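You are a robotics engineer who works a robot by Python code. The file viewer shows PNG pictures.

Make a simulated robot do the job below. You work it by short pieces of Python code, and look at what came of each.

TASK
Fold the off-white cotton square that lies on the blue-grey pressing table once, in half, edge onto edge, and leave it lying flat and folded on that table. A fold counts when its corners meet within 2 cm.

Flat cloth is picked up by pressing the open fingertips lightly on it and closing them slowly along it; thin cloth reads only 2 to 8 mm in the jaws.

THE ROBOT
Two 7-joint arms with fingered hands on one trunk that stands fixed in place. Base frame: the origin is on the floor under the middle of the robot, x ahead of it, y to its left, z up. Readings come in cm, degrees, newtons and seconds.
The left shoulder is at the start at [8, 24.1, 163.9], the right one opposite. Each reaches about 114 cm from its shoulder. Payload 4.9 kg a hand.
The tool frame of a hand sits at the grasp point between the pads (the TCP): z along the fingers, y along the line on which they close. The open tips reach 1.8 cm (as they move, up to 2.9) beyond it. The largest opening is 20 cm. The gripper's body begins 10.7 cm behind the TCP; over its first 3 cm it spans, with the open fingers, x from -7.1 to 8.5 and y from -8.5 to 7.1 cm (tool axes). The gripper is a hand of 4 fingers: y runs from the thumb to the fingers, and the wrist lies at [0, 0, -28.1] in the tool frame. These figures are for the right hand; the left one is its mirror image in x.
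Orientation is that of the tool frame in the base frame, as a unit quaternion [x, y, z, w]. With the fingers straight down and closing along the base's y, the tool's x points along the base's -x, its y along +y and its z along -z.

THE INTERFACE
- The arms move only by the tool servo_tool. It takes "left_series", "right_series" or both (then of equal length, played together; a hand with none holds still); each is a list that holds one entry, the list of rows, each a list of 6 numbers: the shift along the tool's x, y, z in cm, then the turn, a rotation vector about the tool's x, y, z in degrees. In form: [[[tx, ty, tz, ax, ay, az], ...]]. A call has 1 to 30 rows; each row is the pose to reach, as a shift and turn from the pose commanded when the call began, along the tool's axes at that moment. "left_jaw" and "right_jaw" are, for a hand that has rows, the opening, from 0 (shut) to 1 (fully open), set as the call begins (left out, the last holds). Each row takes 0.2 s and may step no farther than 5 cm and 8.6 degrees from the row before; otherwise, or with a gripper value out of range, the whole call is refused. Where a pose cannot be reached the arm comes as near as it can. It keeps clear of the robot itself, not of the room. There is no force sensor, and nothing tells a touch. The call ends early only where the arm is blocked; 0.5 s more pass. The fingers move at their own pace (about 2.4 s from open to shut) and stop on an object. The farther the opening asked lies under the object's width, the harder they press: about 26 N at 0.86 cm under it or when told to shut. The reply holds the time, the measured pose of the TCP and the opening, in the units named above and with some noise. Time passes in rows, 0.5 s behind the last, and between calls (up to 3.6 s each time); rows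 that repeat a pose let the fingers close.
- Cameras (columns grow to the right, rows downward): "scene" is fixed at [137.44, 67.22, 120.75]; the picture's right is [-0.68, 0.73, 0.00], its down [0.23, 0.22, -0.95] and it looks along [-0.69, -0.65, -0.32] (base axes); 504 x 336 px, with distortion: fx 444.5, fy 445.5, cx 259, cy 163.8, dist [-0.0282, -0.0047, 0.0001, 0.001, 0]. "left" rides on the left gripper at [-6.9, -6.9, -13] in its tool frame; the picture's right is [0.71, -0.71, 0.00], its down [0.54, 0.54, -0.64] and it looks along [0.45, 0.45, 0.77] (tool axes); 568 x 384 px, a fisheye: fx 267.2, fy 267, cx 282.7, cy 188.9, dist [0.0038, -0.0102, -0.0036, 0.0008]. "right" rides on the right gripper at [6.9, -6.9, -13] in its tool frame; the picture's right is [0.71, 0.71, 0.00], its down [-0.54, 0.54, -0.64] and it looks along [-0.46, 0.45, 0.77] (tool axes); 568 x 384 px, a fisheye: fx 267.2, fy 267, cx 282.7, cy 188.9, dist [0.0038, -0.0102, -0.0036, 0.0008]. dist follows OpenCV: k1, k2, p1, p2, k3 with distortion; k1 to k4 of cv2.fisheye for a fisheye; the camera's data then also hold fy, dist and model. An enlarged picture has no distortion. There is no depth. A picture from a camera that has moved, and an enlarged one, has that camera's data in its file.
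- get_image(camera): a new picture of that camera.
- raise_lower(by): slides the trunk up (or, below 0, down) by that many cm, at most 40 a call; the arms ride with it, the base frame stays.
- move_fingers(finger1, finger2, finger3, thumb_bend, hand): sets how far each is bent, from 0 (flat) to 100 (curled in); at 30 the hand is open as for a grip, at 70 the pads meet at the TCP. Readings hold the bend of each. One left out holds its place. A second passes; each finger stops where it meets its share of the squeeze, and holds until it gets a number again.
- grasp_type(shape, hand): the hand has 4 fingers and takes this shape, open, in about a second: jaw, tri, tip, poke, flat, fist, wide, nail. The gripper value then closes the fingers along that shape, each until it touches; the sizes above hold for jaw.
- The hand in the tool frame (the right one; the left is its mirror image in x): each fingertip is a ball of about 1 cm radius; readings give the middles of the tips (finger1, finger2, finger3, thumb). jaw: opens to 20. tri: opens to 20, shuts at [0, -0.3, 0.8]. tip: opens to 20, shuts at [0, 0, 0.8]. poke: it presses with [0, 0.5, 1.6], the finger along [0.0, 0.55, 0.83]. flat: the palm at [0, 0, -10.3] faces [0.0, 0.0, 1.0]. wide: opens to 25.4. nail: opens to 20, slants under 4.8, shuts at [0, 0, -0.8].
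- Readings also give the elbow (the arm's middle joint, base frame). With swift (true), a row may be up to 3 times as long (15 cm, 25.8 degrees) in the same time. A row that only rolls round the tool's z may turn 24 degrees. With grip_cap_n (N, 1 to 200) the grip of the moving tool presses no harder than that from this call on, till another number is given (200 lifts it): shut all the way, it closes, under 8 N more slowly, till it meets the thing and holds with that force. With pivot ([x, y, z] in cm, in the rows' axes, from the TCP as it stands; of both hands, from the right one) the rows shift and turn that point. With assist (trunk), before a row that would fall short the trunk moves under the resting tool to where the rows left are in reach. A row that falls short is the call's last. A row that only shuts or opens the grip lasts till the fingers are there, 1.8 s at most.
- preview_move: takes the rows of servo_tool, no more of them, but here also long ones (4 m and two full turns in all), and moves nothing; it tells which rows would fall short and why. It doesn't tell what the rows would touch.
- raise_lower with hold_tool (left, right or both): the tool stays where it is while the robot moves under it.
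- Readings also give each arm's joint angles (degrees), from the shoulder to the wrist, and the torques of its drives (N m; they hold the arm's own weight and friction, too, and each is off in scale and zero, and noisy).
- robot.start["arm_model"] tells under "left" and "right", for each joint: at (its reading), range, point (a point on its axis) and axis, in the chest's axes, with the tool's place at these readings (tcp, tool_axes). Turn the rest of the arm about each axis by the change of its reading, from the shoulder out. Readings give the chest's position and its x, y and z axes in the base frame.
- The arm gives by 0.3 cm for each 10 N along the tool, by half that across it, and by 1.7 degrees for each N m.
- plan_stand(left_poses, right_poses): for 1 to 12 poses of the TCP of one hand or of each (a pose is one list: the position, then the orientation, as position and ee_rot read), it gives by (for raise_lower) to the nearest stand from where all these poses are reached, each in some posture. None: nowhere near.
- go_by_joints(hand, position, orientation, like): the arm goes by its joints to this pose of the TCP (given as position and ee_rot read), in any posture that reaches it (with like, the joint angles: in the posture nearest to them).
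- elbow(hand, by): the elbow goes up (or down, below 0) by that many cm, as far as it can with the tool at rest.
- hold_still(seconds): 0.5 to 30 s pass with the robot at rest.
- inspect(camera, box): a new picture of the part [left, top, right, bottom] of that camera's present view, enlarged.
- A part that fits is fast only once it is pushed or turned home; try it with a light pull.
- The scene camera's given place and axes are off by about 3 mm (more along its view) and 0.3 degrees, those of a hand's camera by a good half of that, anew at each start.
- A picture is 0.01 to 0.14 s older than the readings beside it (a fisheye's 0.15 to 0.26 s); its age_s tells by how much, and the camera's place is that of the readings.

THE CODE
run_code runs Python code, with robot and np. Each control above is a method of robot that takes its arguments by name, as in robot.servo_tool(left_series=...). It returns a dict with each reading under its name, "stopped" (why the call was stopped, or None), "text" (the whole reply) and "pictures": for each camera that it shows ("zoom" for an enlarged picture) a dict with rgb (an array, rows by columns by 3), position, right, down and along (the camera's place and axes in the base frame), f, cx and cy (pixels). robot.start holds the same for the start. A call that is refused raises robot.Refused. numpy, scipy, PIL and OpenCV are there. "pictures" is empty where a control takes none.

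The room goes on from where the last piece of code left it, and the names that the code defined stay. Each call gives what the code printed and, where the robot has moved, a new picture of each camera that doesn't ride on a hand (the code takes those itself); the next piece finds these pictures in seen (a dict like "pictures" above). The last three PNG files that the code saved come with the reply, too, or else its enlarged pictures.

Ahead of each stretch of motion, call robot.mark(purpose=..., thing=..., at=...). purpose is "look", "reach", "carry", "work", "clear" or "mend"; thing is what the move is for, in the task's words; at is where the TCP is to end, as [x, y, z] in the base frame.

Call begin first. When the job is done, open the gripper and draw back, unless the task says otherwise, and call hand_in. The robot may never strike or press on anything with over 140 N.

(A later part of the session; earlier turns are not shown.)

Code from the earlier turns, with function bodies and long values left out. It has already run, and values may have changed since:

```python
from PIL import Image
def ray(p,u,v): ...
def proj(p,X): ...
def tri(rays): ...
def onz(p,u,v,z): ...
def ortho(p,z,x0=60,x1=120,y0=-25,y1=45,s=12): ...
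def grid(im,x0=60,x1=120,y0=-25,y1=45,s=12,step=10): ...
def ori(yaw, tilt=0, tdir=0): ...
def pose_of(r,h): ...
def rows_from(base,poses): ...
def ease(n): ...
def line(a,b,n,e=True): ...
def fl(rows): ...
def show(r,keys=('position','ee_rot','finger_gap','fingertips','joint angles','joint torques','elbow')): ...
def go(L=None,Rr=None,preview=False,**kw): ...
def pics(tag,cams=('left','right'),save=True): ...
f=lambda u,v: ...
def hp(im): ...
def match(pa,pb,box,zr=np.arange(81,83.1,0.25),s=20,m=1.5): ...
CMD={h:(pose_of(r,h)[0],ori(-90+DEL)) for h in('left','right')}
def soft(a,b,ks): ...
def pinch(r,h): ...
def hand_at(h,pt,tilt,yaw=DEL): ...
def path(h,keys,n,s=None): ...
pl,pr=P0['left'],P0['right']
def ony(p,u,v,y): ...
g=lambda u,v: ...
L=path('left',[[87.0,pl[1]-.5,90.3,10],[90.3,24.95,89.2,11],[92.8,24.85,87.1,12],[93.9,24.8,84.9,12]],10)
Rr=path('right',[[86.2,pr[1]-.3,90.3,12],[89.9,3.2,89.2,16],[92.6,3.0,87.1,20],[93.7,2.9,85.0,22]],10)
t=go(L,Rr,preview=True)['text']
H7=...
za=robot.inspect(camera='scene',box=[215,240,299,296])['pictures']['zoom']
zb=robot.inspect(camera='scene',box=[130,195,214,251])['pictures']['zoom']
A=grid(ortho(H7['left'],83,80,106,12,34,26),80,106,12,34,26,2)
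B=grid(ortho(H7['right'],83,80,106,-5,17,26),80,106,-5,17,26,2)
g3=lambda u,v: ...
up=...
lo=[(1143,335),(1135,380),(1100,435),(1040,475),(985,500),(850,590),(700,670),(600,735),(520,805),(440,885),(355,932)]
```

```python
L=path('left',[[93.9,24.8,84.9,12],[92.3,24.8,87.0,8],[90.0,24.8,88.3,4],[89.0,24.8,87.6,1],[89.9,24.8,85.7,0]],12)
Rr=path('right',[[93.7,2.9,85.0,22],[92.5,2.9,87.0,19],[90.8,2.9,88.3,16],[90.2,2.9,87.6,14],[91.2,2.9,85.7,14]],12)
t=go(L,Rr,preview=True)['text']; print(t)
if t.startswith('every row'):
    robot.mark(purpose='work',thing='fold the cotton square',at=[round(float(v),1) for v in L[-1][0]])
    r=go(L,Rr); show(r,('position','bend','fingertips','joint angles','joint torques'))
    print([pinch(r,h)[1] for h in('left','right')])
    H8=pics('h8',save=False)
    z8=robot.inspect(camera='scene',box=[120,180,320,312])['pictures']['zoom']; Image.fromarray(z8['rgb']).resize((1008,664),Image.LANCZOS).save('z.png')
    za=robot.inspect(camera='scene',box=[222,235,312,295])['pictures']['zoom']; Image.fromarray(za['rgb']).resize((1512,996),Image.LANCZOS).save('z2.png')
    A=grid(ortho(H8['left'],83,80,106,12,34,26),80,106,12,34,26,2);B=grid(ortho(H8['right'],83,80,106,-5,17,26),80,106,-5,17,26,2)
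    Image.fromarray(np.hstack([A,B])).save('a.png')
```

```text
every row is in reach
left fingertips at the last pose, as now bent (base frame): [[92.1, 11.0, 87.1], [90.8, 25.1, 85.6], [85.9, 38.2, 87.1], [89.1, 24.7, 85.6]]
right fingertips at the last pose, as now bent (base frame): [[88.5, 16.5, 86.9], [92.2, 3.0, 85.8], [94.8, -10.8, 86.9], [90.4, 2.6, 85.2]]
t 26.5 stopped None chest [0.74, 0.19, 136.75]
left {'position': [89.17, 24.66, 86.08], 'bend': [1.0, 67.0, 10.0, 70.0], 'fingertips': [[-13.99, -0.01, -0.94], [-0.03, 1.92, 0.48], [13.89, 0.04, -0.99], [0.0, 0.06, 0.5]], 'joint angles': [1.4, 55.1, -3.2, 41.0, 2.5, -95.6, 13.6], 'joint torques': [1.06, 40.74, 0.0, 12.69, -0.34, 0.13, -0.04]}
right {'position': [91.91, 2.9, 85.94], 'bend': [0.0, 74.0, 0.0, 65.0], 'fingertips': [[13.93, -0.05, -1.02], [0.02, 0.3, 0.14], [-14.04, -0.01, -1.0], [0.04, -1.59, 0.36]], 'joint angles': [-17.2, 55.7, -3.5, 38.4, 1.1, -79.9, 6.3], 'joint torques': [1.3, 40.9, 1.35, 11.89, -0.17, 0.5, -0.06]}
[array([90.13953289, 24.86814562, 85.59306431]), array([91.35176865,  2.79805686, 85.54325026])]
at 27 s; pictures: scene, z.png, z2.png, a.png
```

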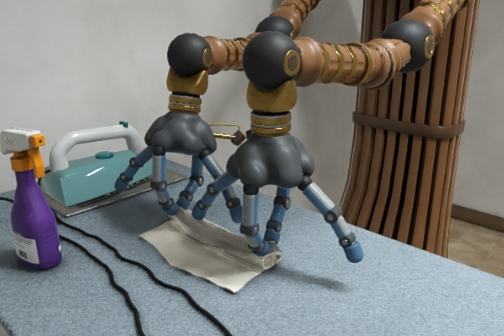

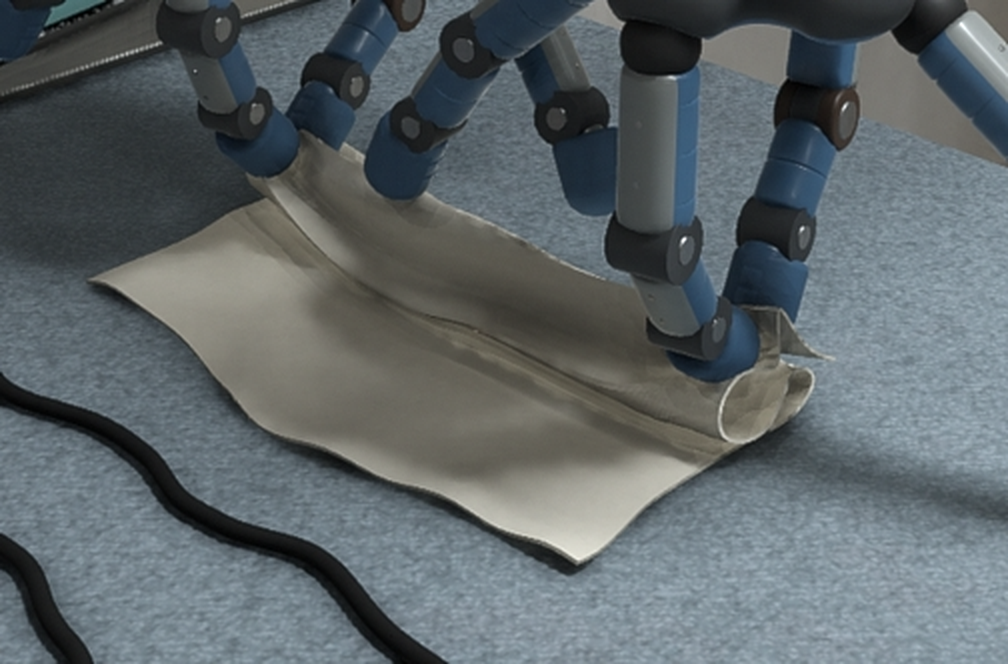

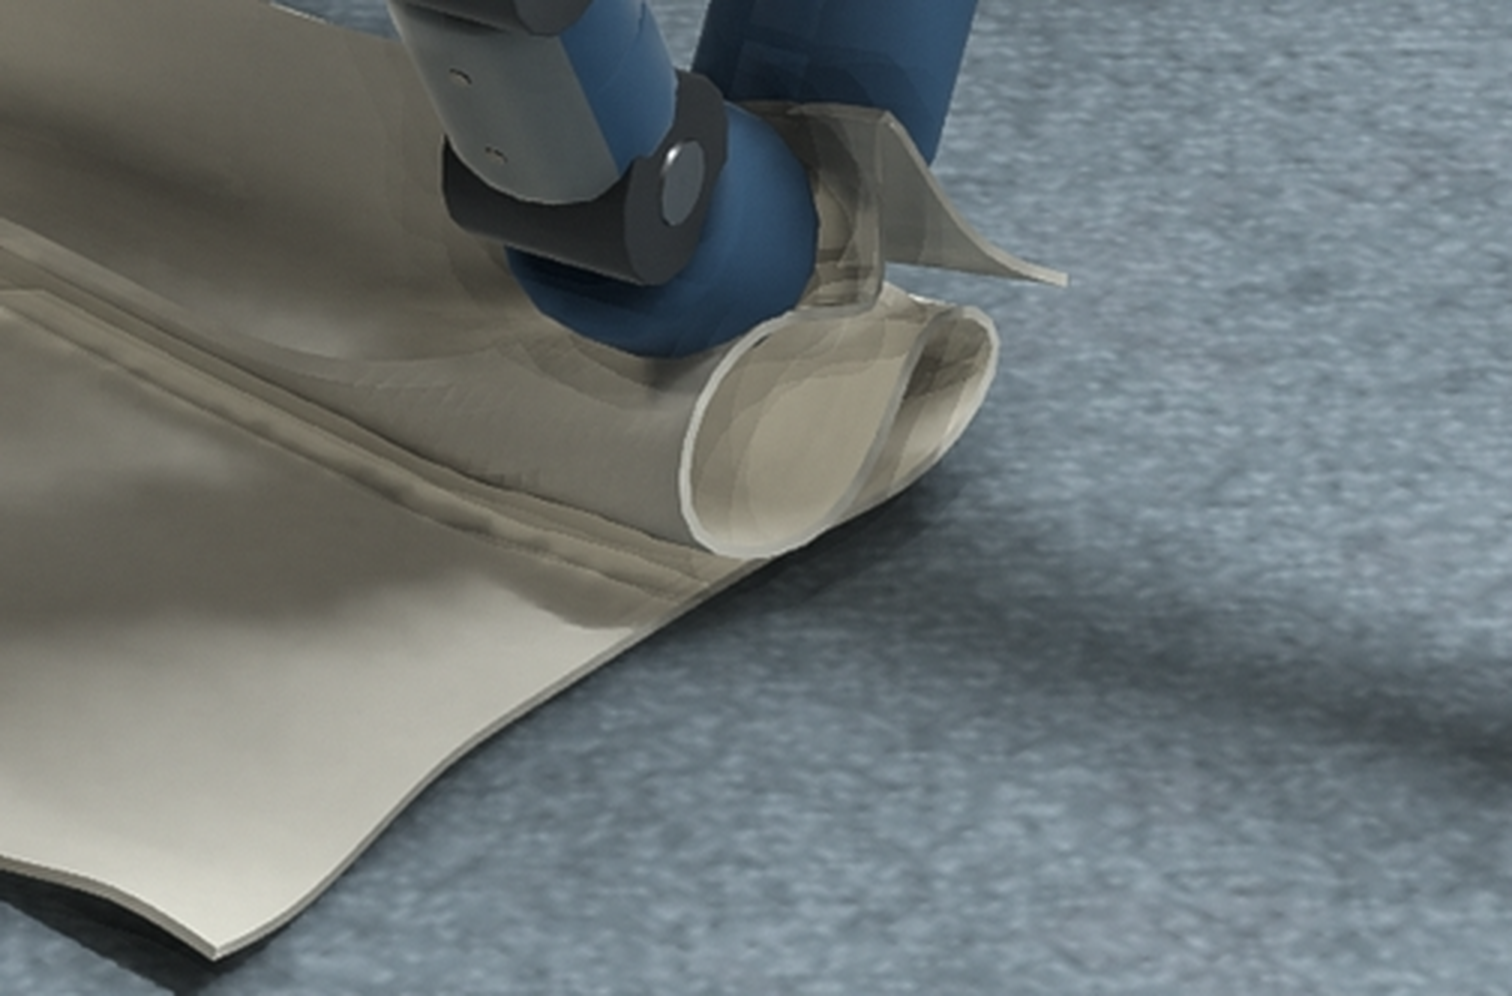

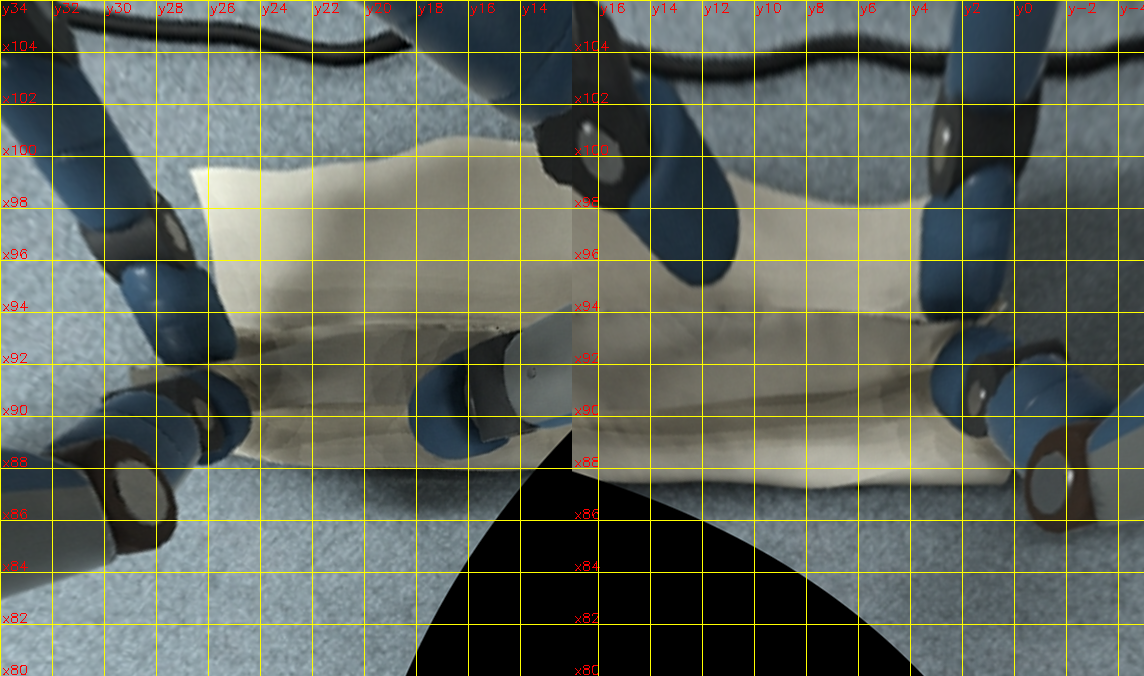

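```python
L=path('left',[[89.9,24.8,85.7,0],[88.7,24.9,92,4],[84.5,25.1,100,10],[77.5,25.3,106.8,15]],14)
Rr=path('right',[[91.2,2.9,85.7,14],[89.5,3.0,92,14],[84.8,3.2,100,14],[77.5,3.4,106.8,15]],14)
t=go(L,Rr,preview=True)['text']; print(t)
if t.startswith('every row'):
    robot.mark(purpose='mend',thing='lift the cotton square so that its curled hem hangs out',at=[round(float(v),1) for v in L[-1][0]])
    r=go(L,Rr); show(r,('position','bend','fingertips','joint angles','elbow'))
    print([pinch(r,h)[1] for h in('left','right')])
    H9=pics('h9')
    z9=robot.inspect(camera='scene',box=[130,60,430,300])['pictures']['zoom']; Image.fromarray(z9['rgb']).resize((1008,664),Image.LANCZOS).save('z.png')
```

```text
every row is in reach
left fingertips at the last pose, as now bent (base frame): [[79.3, 11.4, 107.8], [78.3, 25.6, 106.9], [73.0, 38.6, 107.8], [76.6, 25.2, 106.4]]
right fingertips at the last pose, as now bent (base frame): [[74.7, 17.0, 108.0], [78.4, 3.5, 107.0], [81.0, -10.3, 108.0], [76.7, 3.1, 106.3]]
t 30.1 stopped None chest [0.69, 0.11, 136.76]
left {'position': [76.45, 25.11, 106.93], 'bend': [1.0, 68.0, 10.0, 70.0], 'fingertips': [[-13.99, -0.01, -0.94], [-0.03, 1.92, 0.48], [13.89, 0.04, -0.99], [0.0, 0.06, 0.5]], 'joint angles': [36.9, 53.7, -54.3, 102.3, 39.7, -115.6, 47.2], 'elbow': [40.17, 43.86, 112.13]}
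right {'position': [77.84, 3.69, 107.05], 'bend': [0.0, 74.0, 0.0, 65.0], 'fingertips': [[13.93, -0.05, -1.02], [0.02, 0.3, 0.14], [-14.04, -0.01, -1.0], [0.04, -1.59, 0.36]], 'joint angles': [0.4, 51.6, -35.7, 88.5, 25.8, -115.4, 29.2], 'elbow': [45.11, -22.02, 111.49]}
[array([ 77.50912231,  25.34353451, 106.71988914]), array([ 77.29067134,   3.5900101 , 106.64053078])]
at 32 s; pictures: scene, h9_left.png, h9_right.png, z.png
```

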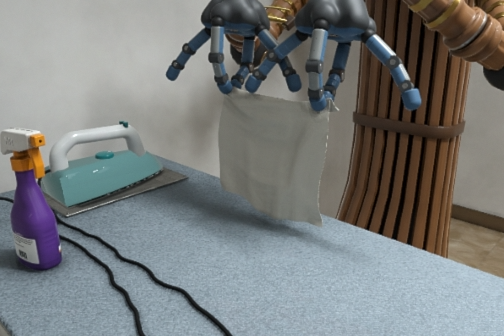

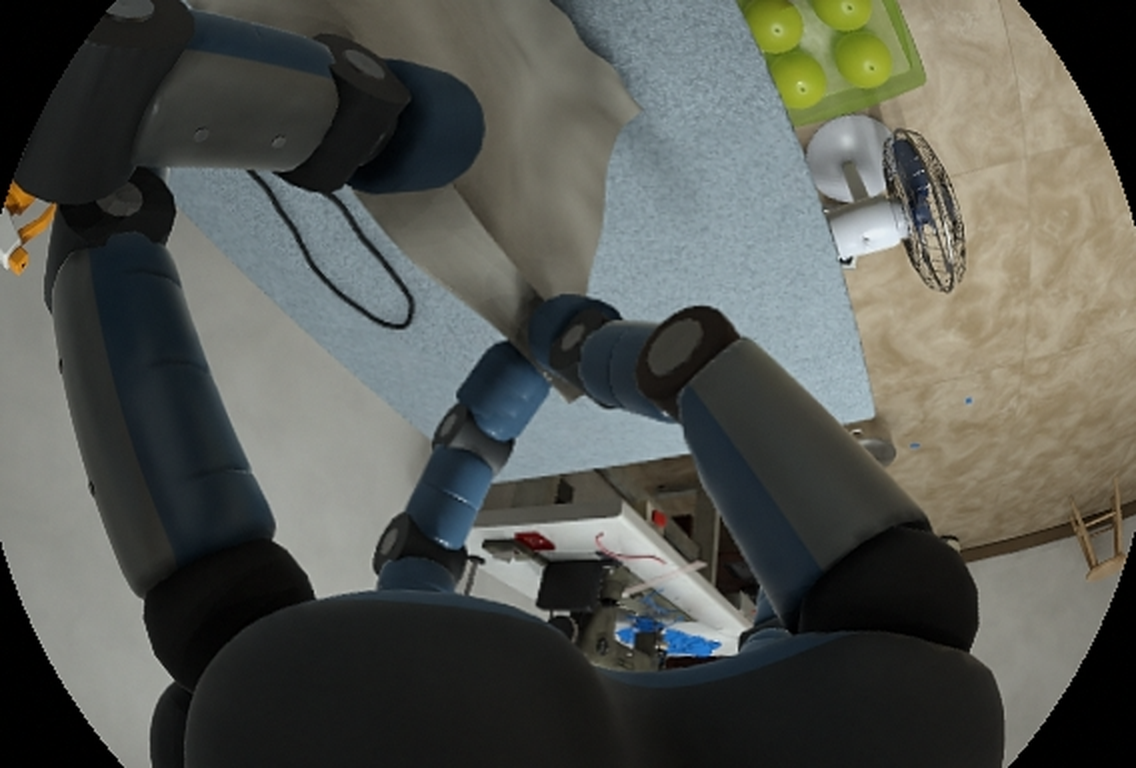

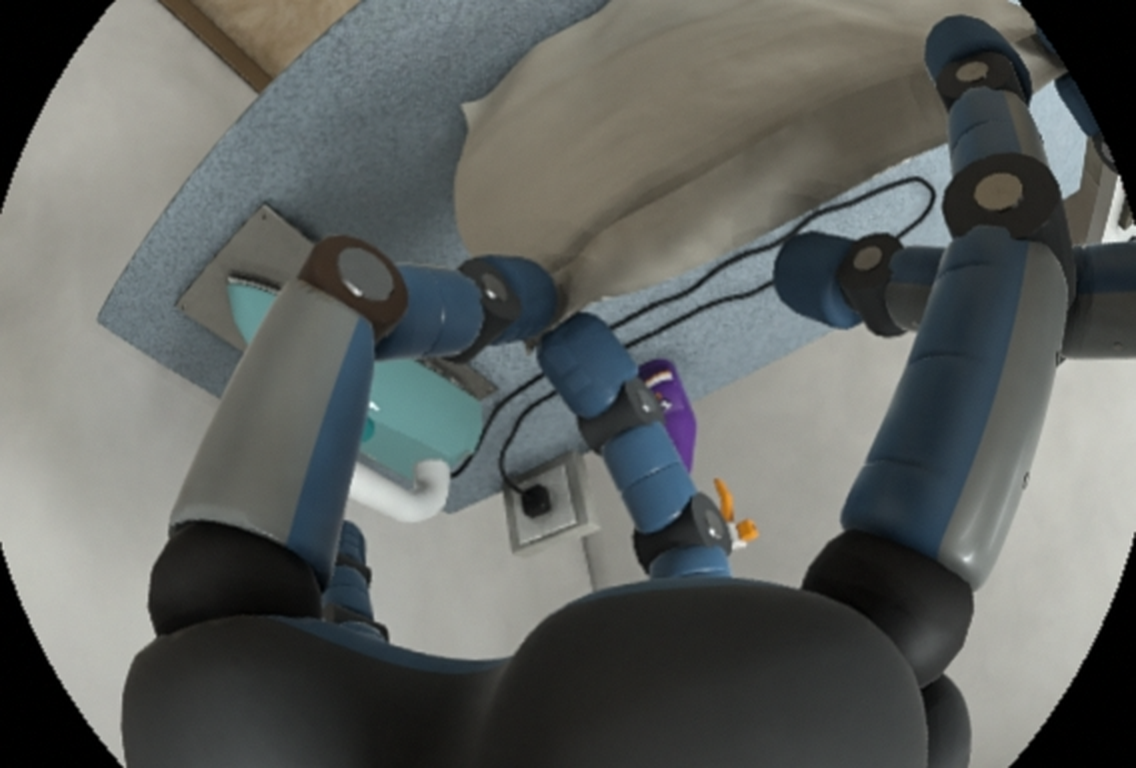

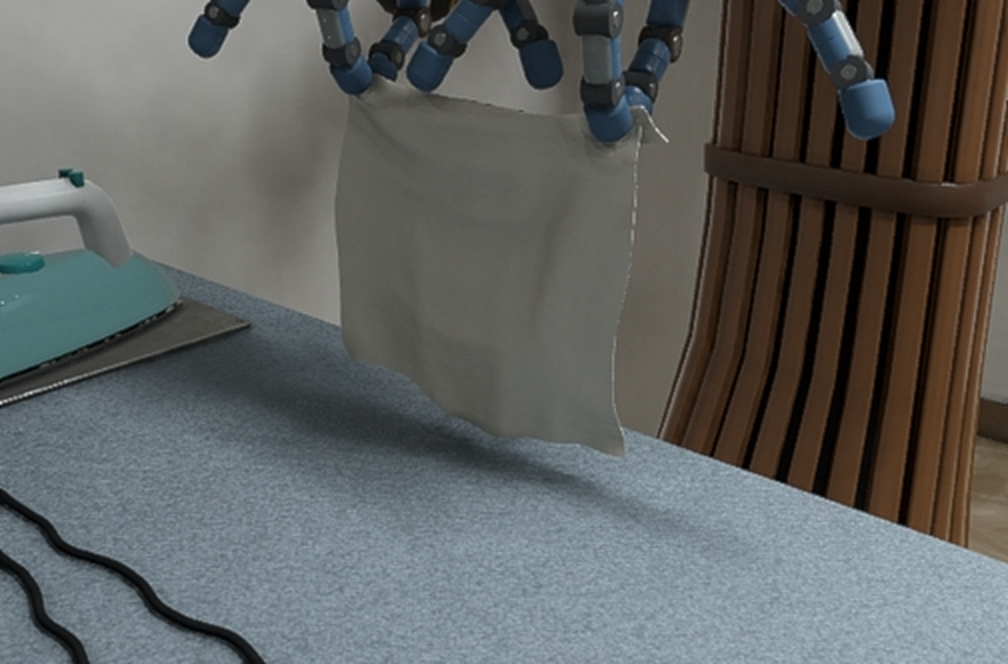

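```python
H9=pics('h9',save=False)
z9=robot.inspect(camera='scene',box=[200,150,350,250])['pictures']['zoom']; Image.fromarray(z9['rgb']).resize((1008,664),Image.LANCZOS).save('z.png')
a=robot.inspect(camera='left',box=[250,0,370,120])['pictures']['zoom']
b=robot.inspect(camera='right',box=[200,0,320,120])['pictures']['zoom']
Image.fromarray(np.hstack([a['rgb'],b['rgb']])).save('a.png')
```

```text
at 32 s; pictures: z.png, a.png
```

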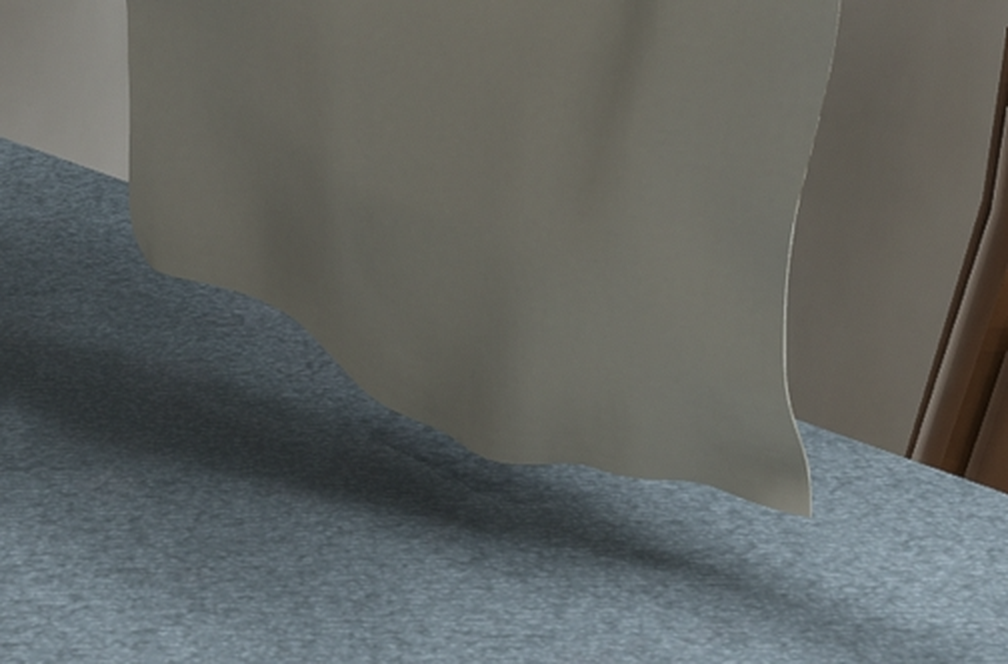

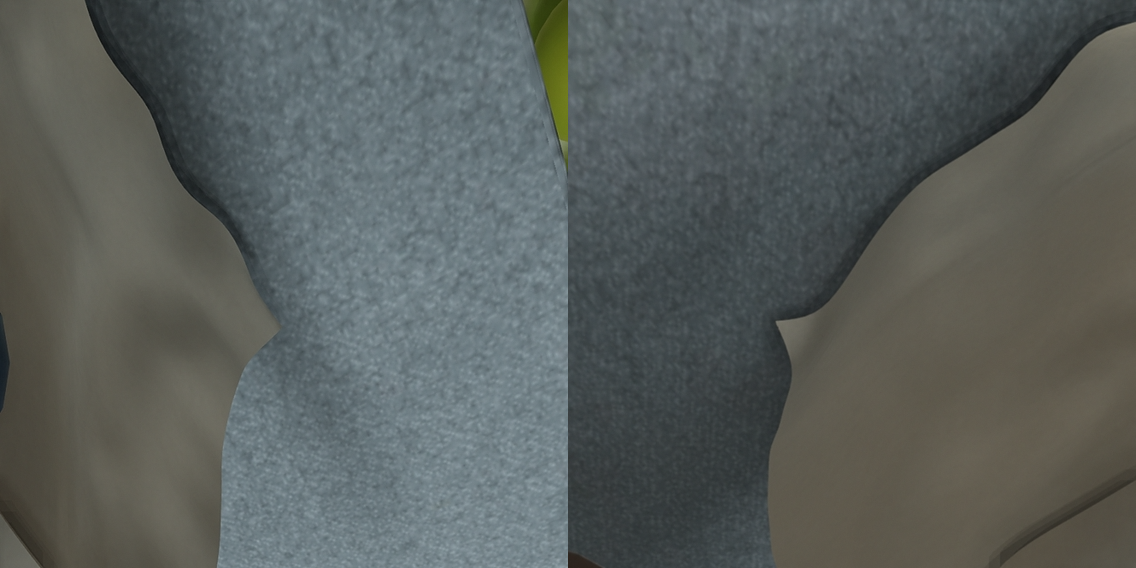

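```python
print('free L',tri([ray(z9,*f(811,516)),ray(a,280,331)]))
print('free R',tri([ray(z9,*f(135,235)),ray(b,208,321)]))
def onx(p,u,v,x):
    o,d=ray(p,u,v); return o+d*(x-o[0])/d[0]
for q in [(500,462),(380,405),(270,305),(170,275)]: print(onx(z9,*f(*q),77.5).round(1))
L=path('left',[[77.5,25.3,106.8,15],[79.5,25.3,104.0,14],[83.5,25.3,100.8,13],[88,25.3,97.0,12],[92.5,25.3,92.6,12]],14)
Rr=path('right',[[77.5,3.4,106.8,15],[79.5,3.4,104.0,15],[83.5,3.4,100.8,15],[88,3.4,97.0,15],[92.5,3.4,92.6,16]],14)
print(go(L,Rr,preview=True)['text'])
```

```text
free L (array([77.60254048, 26.44547292, 84.95214518]), [np.float64(0.03469898610409134), np.float64(0.03469898610409508)])
free R (array([78.19734238,  0.94372964, 86.22325307]), [np.float64(0.5941039974982604), np.float64(0.5941039974982619)])
[77.5 15.2 82.9]
[77.5 10.4 83.2]
[77.5  5.6 85.1]
[77.5  1.  84.9]
every row is in reach
left fingertips at the last pose, as now bent (base frame): [[94.4, 11.5, 93.8], [93.4, 25.6, 92.7], [88.1, 38.6, 93.8], [91.7, 25.2, 92.3]]
right fingertips at the last pose, as now bent (base frame): [[89.7, 17.0, 93.8], [93.4, 3.5, 92.9], [96.0, -10.3, 93.8], [91.7, 3.1, 92.1]]
at 32 s; pictures: scene
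```

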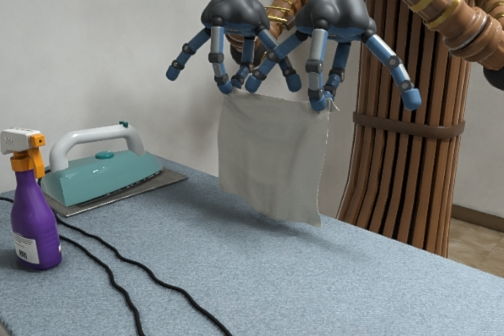

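```python
kk=[(77.5,106.8,15),(79.3,104.2,15),(82.8,102.0,14),(87.3,98.4,13),(91.3,94.0,13),(92.6,90.4,13)]
L=path('left',[[x,25.3,z,t-(0 if i<2 else i)] for i,(x,z,t) in enumerate(kk)],16)
Rr=path('right',[[x,3.4,z,15] for x,z,t in kk],16)
t=go(L,Rr,preview=True)['text']; print(t)
if t.startswith('every row'):
    robot.mark(purpose='work',thing='lay the free half of the cotton square on the table',at=[round(float(v),1) for v in L[-1][0]])
    r=go(L,Rr); show(r,('position','bend','fingertips','joint angles','elbow'))
    print([pinch(r,h)[1] for h in('left','right')])
    H10=pics('h10')
    z10=robot.inspect(camera='scene',box=[140,160,350,300])['pictures']['zoom']; Image.fromarray(z10['rgb']).resize((1008,664),Image.LANCZOS).save('z.png')
```

```text
every row is in reach
left fingertips at the last pose, as now bent (base frame): [[94.6, 11.5, 91.7], [93.5, 25.6, 90.5], [88.3, 38.7, 91.7], [91.8, 25.2, 90.2]]
right fingertips at the last pose, as now bent (base frame): [[89.8, 17.0, 91.6], [93.5, 3.5, 90.6], [96.1, -10.3, 91.6], [91.8, 3.1, 89.9]]
t 36.8 stopped None chest [0.84, 0.19, 136.56]
left {'position': [91.66, 25.19, 90.67], 'bend': [1.0, 68.0, 10.0, 70.0], 'fingertips': [[-13.99, -0.01, -0.94], [-0.03, 1.92, 0.48], [13.89, 0.04, -0.99], [0.0, 0.06, 0.5]], 'joint angles': [22.6, 64.1, -62.0, 52.4, 47.8, -86.9, 34.9], 'elbow': [47.08, 36.78, 118.82]}
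right {'position': [93.27, 3.41, 90.7], 'bend': [0.0, 74.0, 0.0, 65.0], 'fingertips': [[13.93, -0.05, -1.02], [0.02, 0.3, 0.14], [-14.04, -0.01, -1.0], [0.04, -1.59, 0.36]], 'joint angles': [-7.6, 61.0, -33.7, 40.2, 25.0, -81.1, 15.7], 'elbow': [47.91, -16.45, 118.17]}
[array([92.68617736, 25.41096296, 90.32567401]), array([92.7185388 ,  3.31287034, 90.29271462])]
at 37 s; pictures: scene, h10_left.png, h10_right.png, z.png
```

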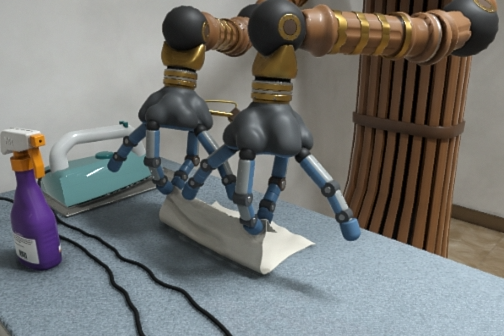

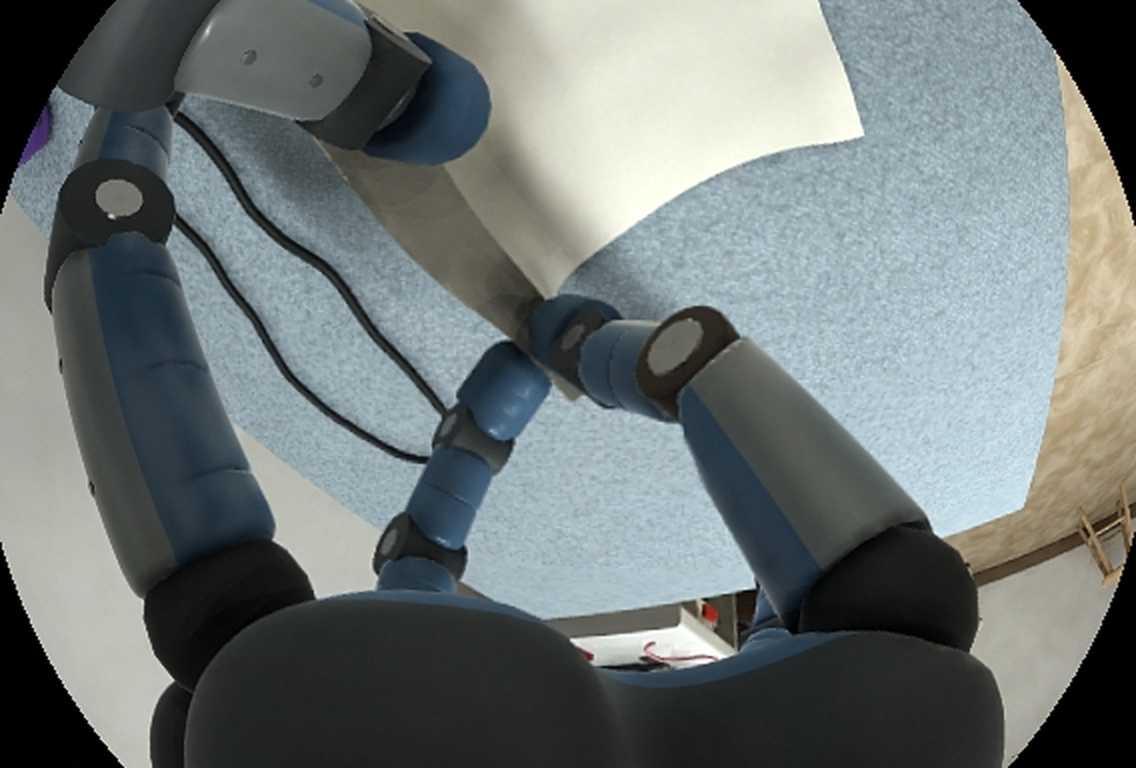

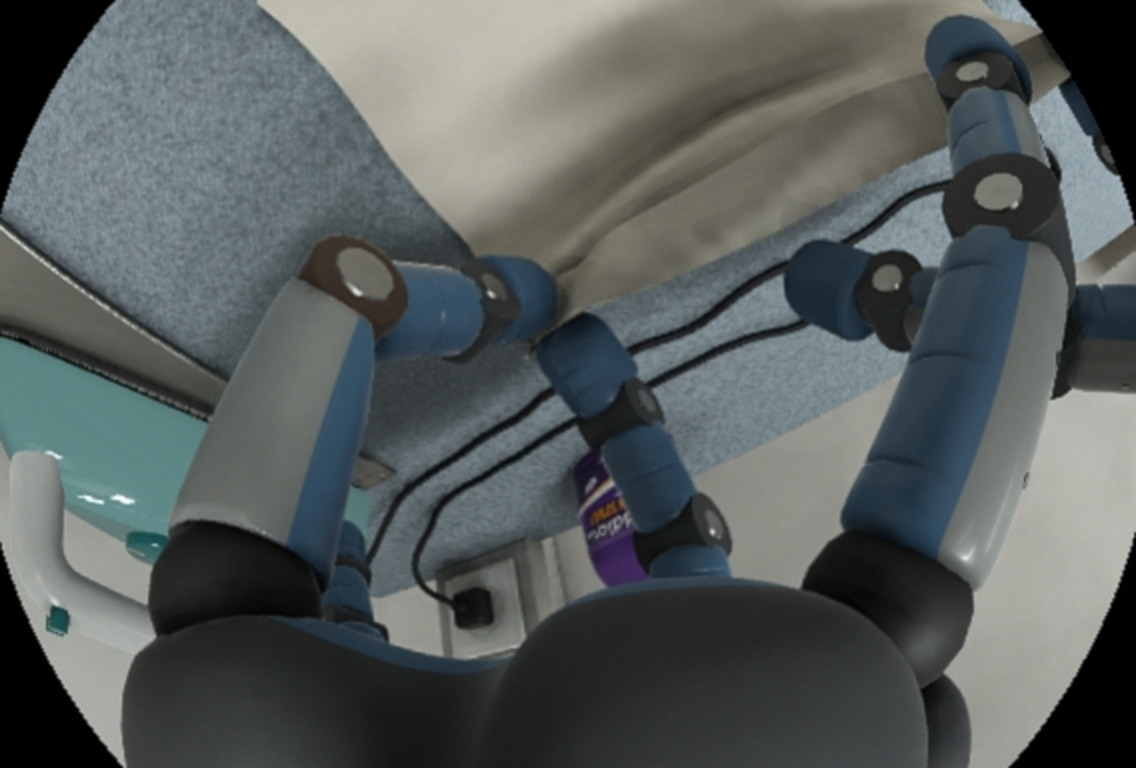

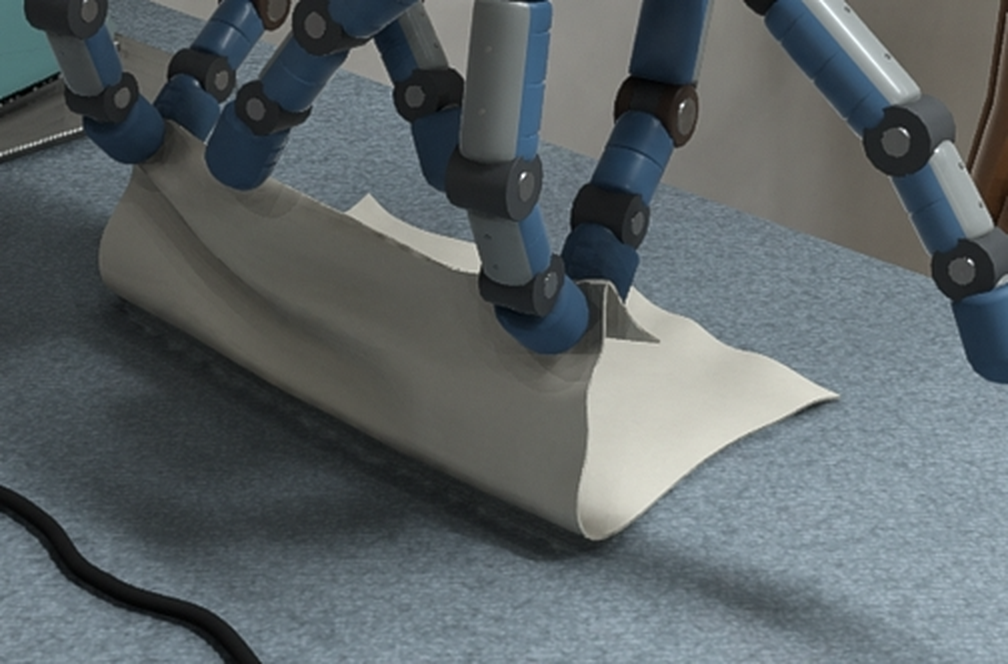

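```python
cL,eL=tri([ray(z10,*f(838,397)),ray(H10['left'],*f(864,135))]); cR,eR=tri([ray(z10,*f(369,193)),ray(H10['right'],*f(256,3))])
print(cL,eL,cR,eR)
print(onz(H10['left'],*f(864,135),82.4),onz(H10['right'],*f(256,3),82.4),onz(z10,*f(838,397),82.4),onz(z10,*f(369,193),82.4))
for q in [(598,540),(578,500)]: print(ony(z10,*f(*q),26.8))
A=grid(ortho(H10['left'],82.4,72,98,12,34,26),72,98,12,34,26,2);B=grid(ortho(H10['right'],82.4,72,98,-5,17,26),72,98,-5,17,26,2)
Image.fromarray(np.hstack([A,B])).save('a.png')
```

```text
[79.48788182 26.53026781 82.44119264] [np.float64(0.08007659687405295), np.float64(0.08007659687405182)] [80.05017396  1.36239026 83.54045227] [np.float64(0.23183784218781364), np.float64(0.23183784218779382)]
[79.54222775 26.48800304 82.4       ] [79.76607874  1.12921487 82.4       ] [79.31404736 26.49175679 82.4       ] [78.39319412 -0.89671749 82.4       ]
[92.99505779 26.8        82.6986377 ]
[93.96212467 26.8        84.62768686]
at 37 s; pictures: a.png
```

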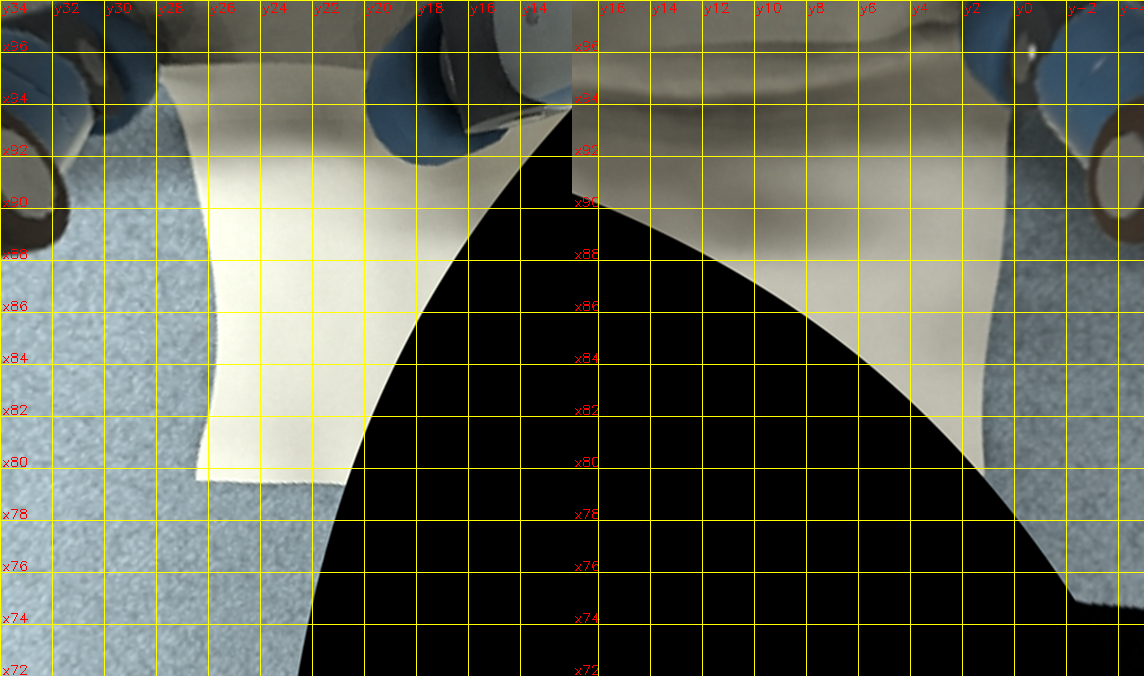

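```python
L=path('left',[[92.6,25.3,90.4,8],[89.5,25.0,89.7,5],[86.4,24.7,87.8,2],[84.7,24.6,85.4,0]],10)
Rr=path('right',[[92.6,3.4,90.4,15],[89.0,3.1,89.8,10],[85.6,2.9,87.9,4],[83.8,2.85,85.4,0]],10)
t=go(L,Rr,preview=True)['text']; print(t)
if t.startswith('every row'):
    robot.mark(purpose='work',thing='fold the cotton square edge onto edge',at=[round(float(v),1) for v in L[-1][0]])
    r=go(L,Rr); show(r,('position','bend','fingertips','joint angles','joint torques'))
    print([pinch(r,h)[1] for h in('left','right')])
    H11=pics('h11',save=False)
    Image.fromarray(np.hstack([H11['left']['rgb'],H11['right']['rgb']])).resize((1704,576),Image.LANCZOS).save('h.png')
    z11=robot.inspect(camera='scene',box=[150,165,345,295])['pictures']['zoom']; Image.fromarray(z11['rgb']).resize((1008,664),Image.LANCZOS).save('z.png')
    za=robot.inspect(camera='scene',box=[245,222,335,282])['pictures']['zoom']; Image.fromarray(za['rgb']).resize((1008,664),Image.LANCZOS).save('z2.png')
```

```text
every row is in reach
left fingertips at the last pose, as now bent (base frame): [[86.9, 10.8, 86.8], [85.6, 24.9, 85.3], [80.7, 38.0, 86.8], [83.9, 24.5, 85.3]]
right fingertips at the last pose, as now bent (base frame): [[81.4, 16.5, 86.5], [84.8, 3.0, 85.4], [87.7, -10.7, 86.5], [83.0, 2.5, 85.1]]
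t 39.4 stopped None chest [0.8, 0.21, 136.56]
left {'position': [83.88, 24.51, 85.76], 'bend': [1.0, 68.0, 10.0, 70.0], 'fingertips': [[-13.99, -0.01, -0.94], [-0.03, 1.92, 0.48], [13.89, 0.04, -0.99], [0.0, 0.06, 0.5]], 'joint angles': [27.3, 57.0, -62.6, 61.8, 47.7, -94.0, 37.3], 'joint torques': [0.54, 36.4, 9.03, 9.03, -0.03, 0.03, -0.03]}
right {'position': [84.53, 2.95, 85.54], 'bend': [0.0, 74.0, 0.0, 65.0], 'fingertips': [[13.93, -0.05, -1.02], [0.02, 0.3, 0.14], [-14.04, -0.01, -1.0], [-0.04, -1.71, 0.43]], 'joint angles': [-8.8, 57.8, -32.7, 40.2, 27.3, -92.8, 16.3], 'joint torques': [0.87, 40.22, 5.15, 10.1, 0.17, -0.18, -0.03]}
[array([84.8524231 , 24.72056598, 85.27991639]), array([83.84417493,  2.78341307, 85.25672845])]
at 39 s; pictures: scene, h.png, z.png, z2.png
```

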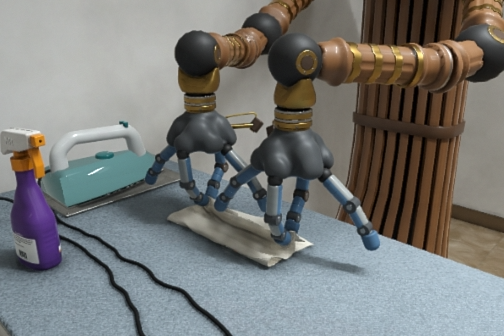

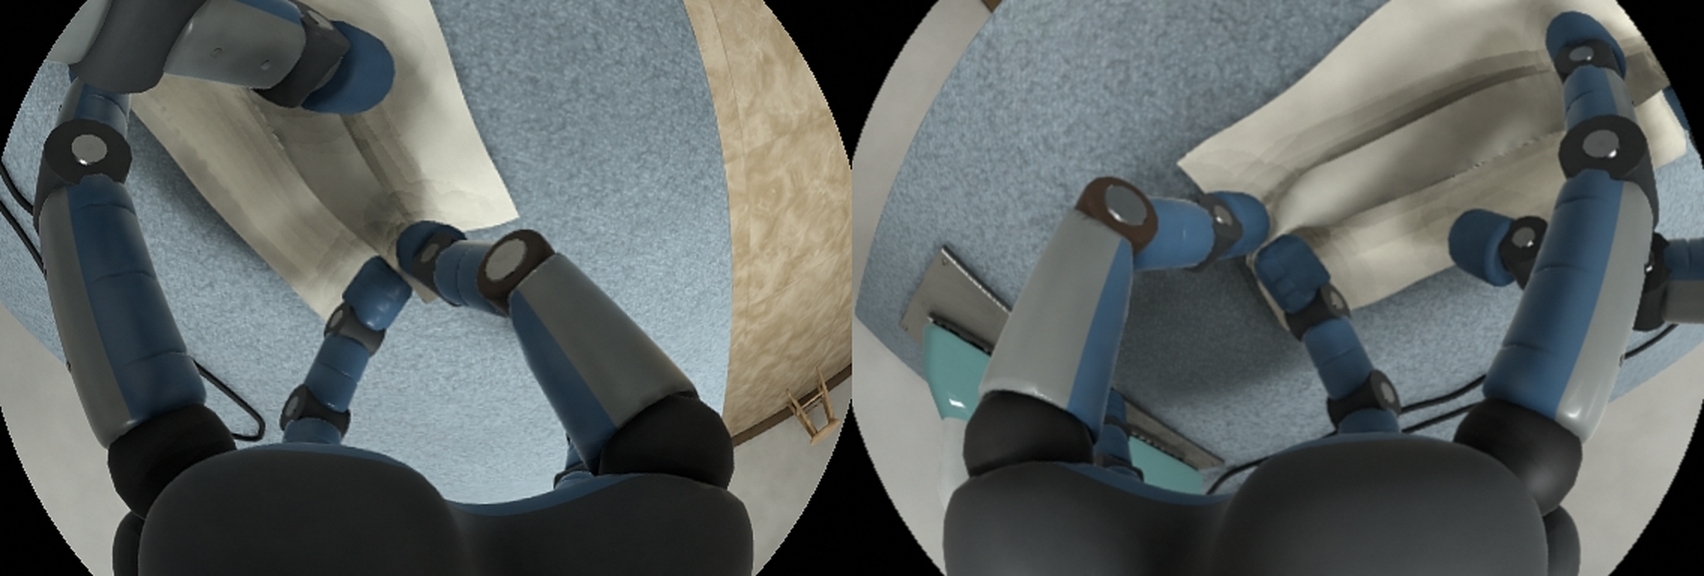

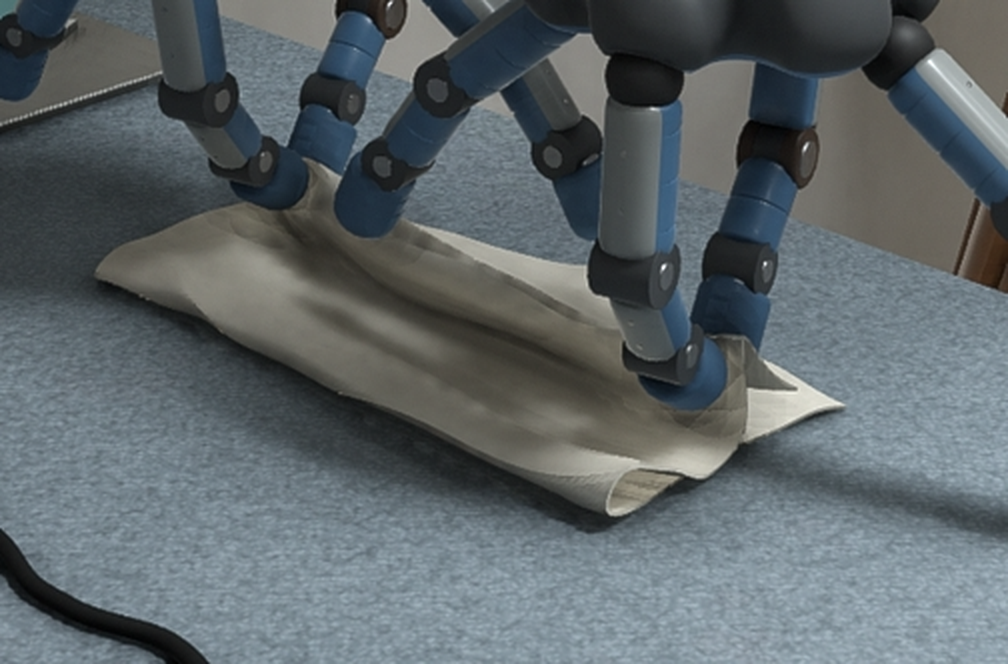

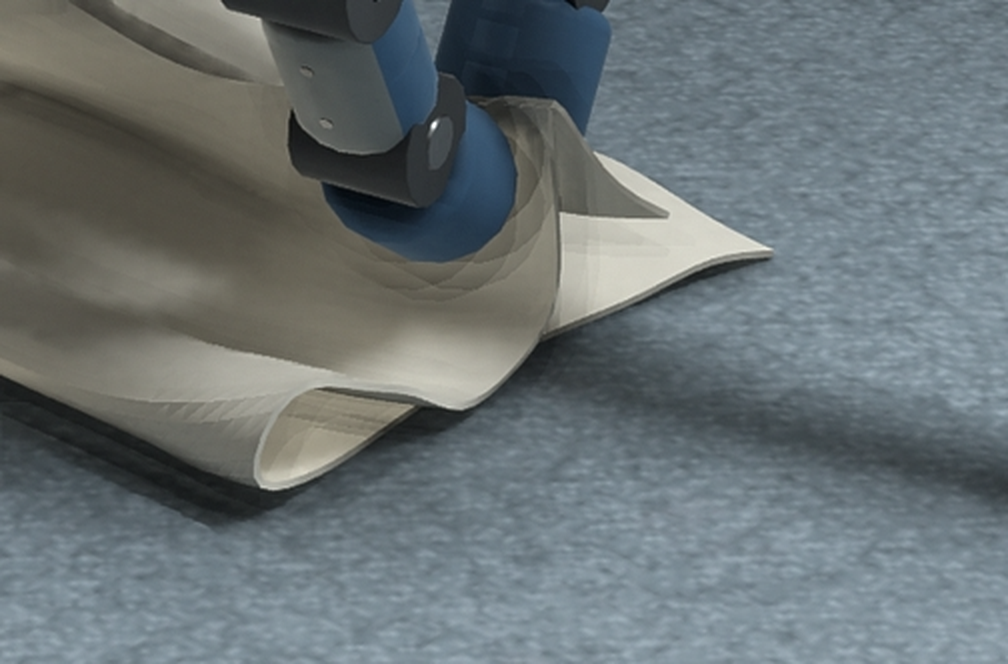

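```python
g3=lambda u,v:((u+.5)/1.5-.5,(v+.5)/1.5-.5)
print('L low',tri([ray(za,*f(772,253)),ray(H11['left'],*g3(518,217))]))
print('R low',[onz(H11['right'],*g3(1178-852,163),z).round(1) for z in (82.3,82.8,83.3)])
up=[(668,214),(620,180),(585,140),(555,103),(556,200),(558,280),(540,340),(500,390),(465,408),(400,393),(325,387),(285,402),(260,445)]
lo=[(260,445),(258,475),(272,489),(330,465),(420,408),(545,337),(640,298),(710,264),(772,253)]
for y in (26.0,26.4,26.8):
    U=np.array([ony(za,*f(*q),y) for q in up]); Lo=np.array([ony(za,*f(*q),y) for q in lo])
    su=np.r_[0,np.cumsum(np.linalg.norm(np.diff(U,axis=0),axis=1))]; sl=np.r_[0,np.cumsum(np.linalg.norm(np.diff(Lo,axis=0),axis=1))]
    print(y,'upper',su[-1].round(1),'lower',sl[-1].round(1))
    if y==26.4: print(np.c_[U,su].round(1)); print(Lo.round(1))
print('R fold',[onz(z11,*f(95,273),z).round(1) for z in (82.3,82.8,83.3)])
A=grid(ortho(H11['left'],82.6,72,98,12,34,26),72,98,12,34,26,2);B=grid(ortho(H11['right'],82.6,72,98,-5,17,26),72,98,-5,17,26,2)
Image.fromarray(np.hstack([A,B])).save('a.png')
Image.fromarray(grid(ortho(z11,82.6,72,98,-4,32,26),72,98,-4,32,26,2)).save('b.png')
```

```text
L low (array([79.95150129, 26.57555252, 82.47258971]), [np.float64(0.1263431799599666), np.float64(0.12634317995997088)])
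R low [array([79.8,  1. , 82.3]), array([79.7,  1.2, 82.8]), array([79.6,  1.4, 83.3])]
26.0 upper 15.4 lower 13.2
26.4 upper 15.3 lower 13.1
[[82.3 26.4 84.1  0. ]
 [83.6 26.4 85.2  1.7]
 [84.5 26.4 86.2  3. ]
 [85.2 26.4 87.1  4.2]
 [85.2 26.4 85.4  5.9]
 [85.  26.4 84.   7.3]
 [85.4 26.4 83.2  8.2]
 [86.4 26.4 82.7  9.2]
 [87.2 26.4 82.8 10.1]
 [88.7 26.4 83.7 11.8]
 [90.4 26.4 84.5 13.7]
 [91.3 26.4 84.6 14.6]
 [91.8 26.4 84.1 15.3]]
[[91.8 26.4 84.1]
 [91.8 26.4 83.7]
 [91.5 26.4 83.3]
 [90.3 26.4 83.1]
 [88.3 26.4 83.2]
 [85.3 26.4 83.2]
 [83.  26.4 82.9]
 [81.2 26.4 82.7]
 [79.5 26.4 82.3]]
26.8 upper 15.1 lower 12.9
R fold [array([91. , -1.5, 82.3]), array([91.6, -0.6, 82.8]), array([92.2,  0.3, 83.3])]
at 39 s; pictures: a.png, b.png
```

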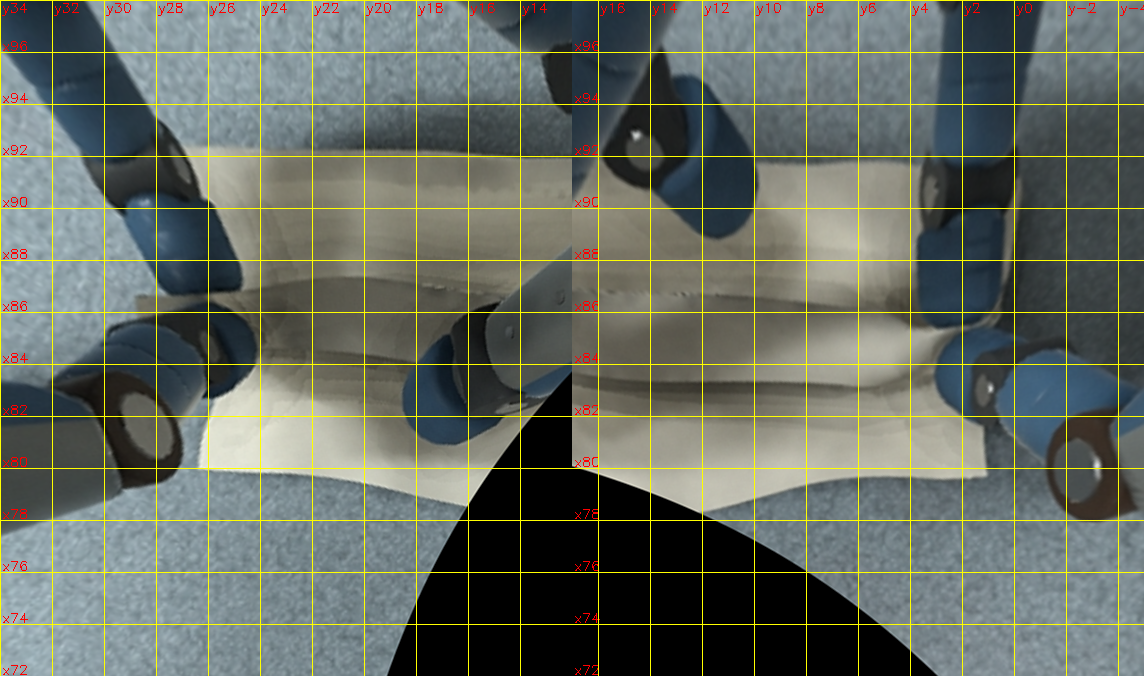

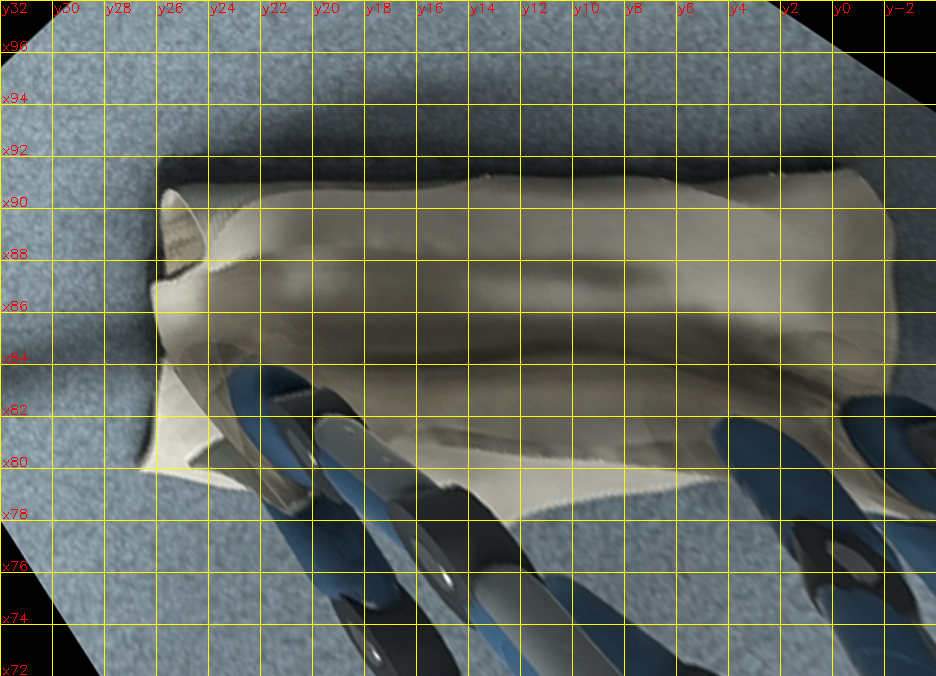

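```python
DL=(CMD['left'][0]*[1,1,0]+[0,0,83.95],CMD['left'][1]); DR=(CMD['right'][0]*[1,1,0]+[-0.4,0,83.9],CMD['right'][1])
print(DL[0],DR[0])
robot.mark(purpose='work',thing='set the held edge of the cotton square down',at=[round(float(v),1) for v in DL[0]])
ks=[0.3,0.65,0.9,1]
r=go(soft(CMD['left'],DL,ks),soft(CMD['right'],DR,ks)); show(r,('position','bend','fingertips','joint torques'))
def look(tag):
    H=pics(tag,save=False)
    a=robot.inspect(camera='left',box=[190,80,380,240])['pictures']['zoom']; b=robot.inspect(camera='right',box=[180,70,370,230])['pictures']['zoom']
    Image.fromarray(np.hstack([a['rgb'],b['rgb']])).save('h.png')
    z1=robot.inspect(camera='scene',box=[150,165,345,295])['pictures']['zoom']; Image.fromarray(z1['rgb']).resize((1008,664),Image.LANCZOS).save('z.png')
    z2=robot.inspect(camera='scene',box=[245,222,335,282])['pictures']['zoom']; Image.fromarray(z2['rgb']).resize((1008,664),Image.LANCZOS).save('z2.png')
    return dict(H=H,a=a,b=b,z1=z1,z2=z2)
V=look('h12')
```

```text
[83.69039596 24.43875583 83.95      ] [84.02959345  2.99022158 83.9       ]
t 40.7 stopped None chest [0.71, 0.14, 136.54]
left {'position': [83.7, 24.42, 84.0], 'bend': [1.0, 68.0, 10.0, 70.0], 'fingertips': [[-13.99, -0.01, -0.94], [-0.03, 1.92, 0.48], [13.89, 0.04, -0.99], [0.0, 0.06, 0.5]], 'joint torques': [1.06, 34.53, 8.1, 7.5, -0.12, 0.26, 0.02]}
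right {'position': [84.23, 3.01, 83.87], 'bend': [0.0, 74.0, 0.0, 65.0], 'fingertips': [[13.93, -0.05, -1.02], [0.02, 0.3, 0.14], [-14.04, -0.01, -1.0], [-0.04, -1.71, 0.43]], 'joint torques': [1.03, 38.45, 4.96, 9.82, 0.08, -0.21, -0.02]}
at 41 s; pictures: scene, h.png, z.png, z2.png
```

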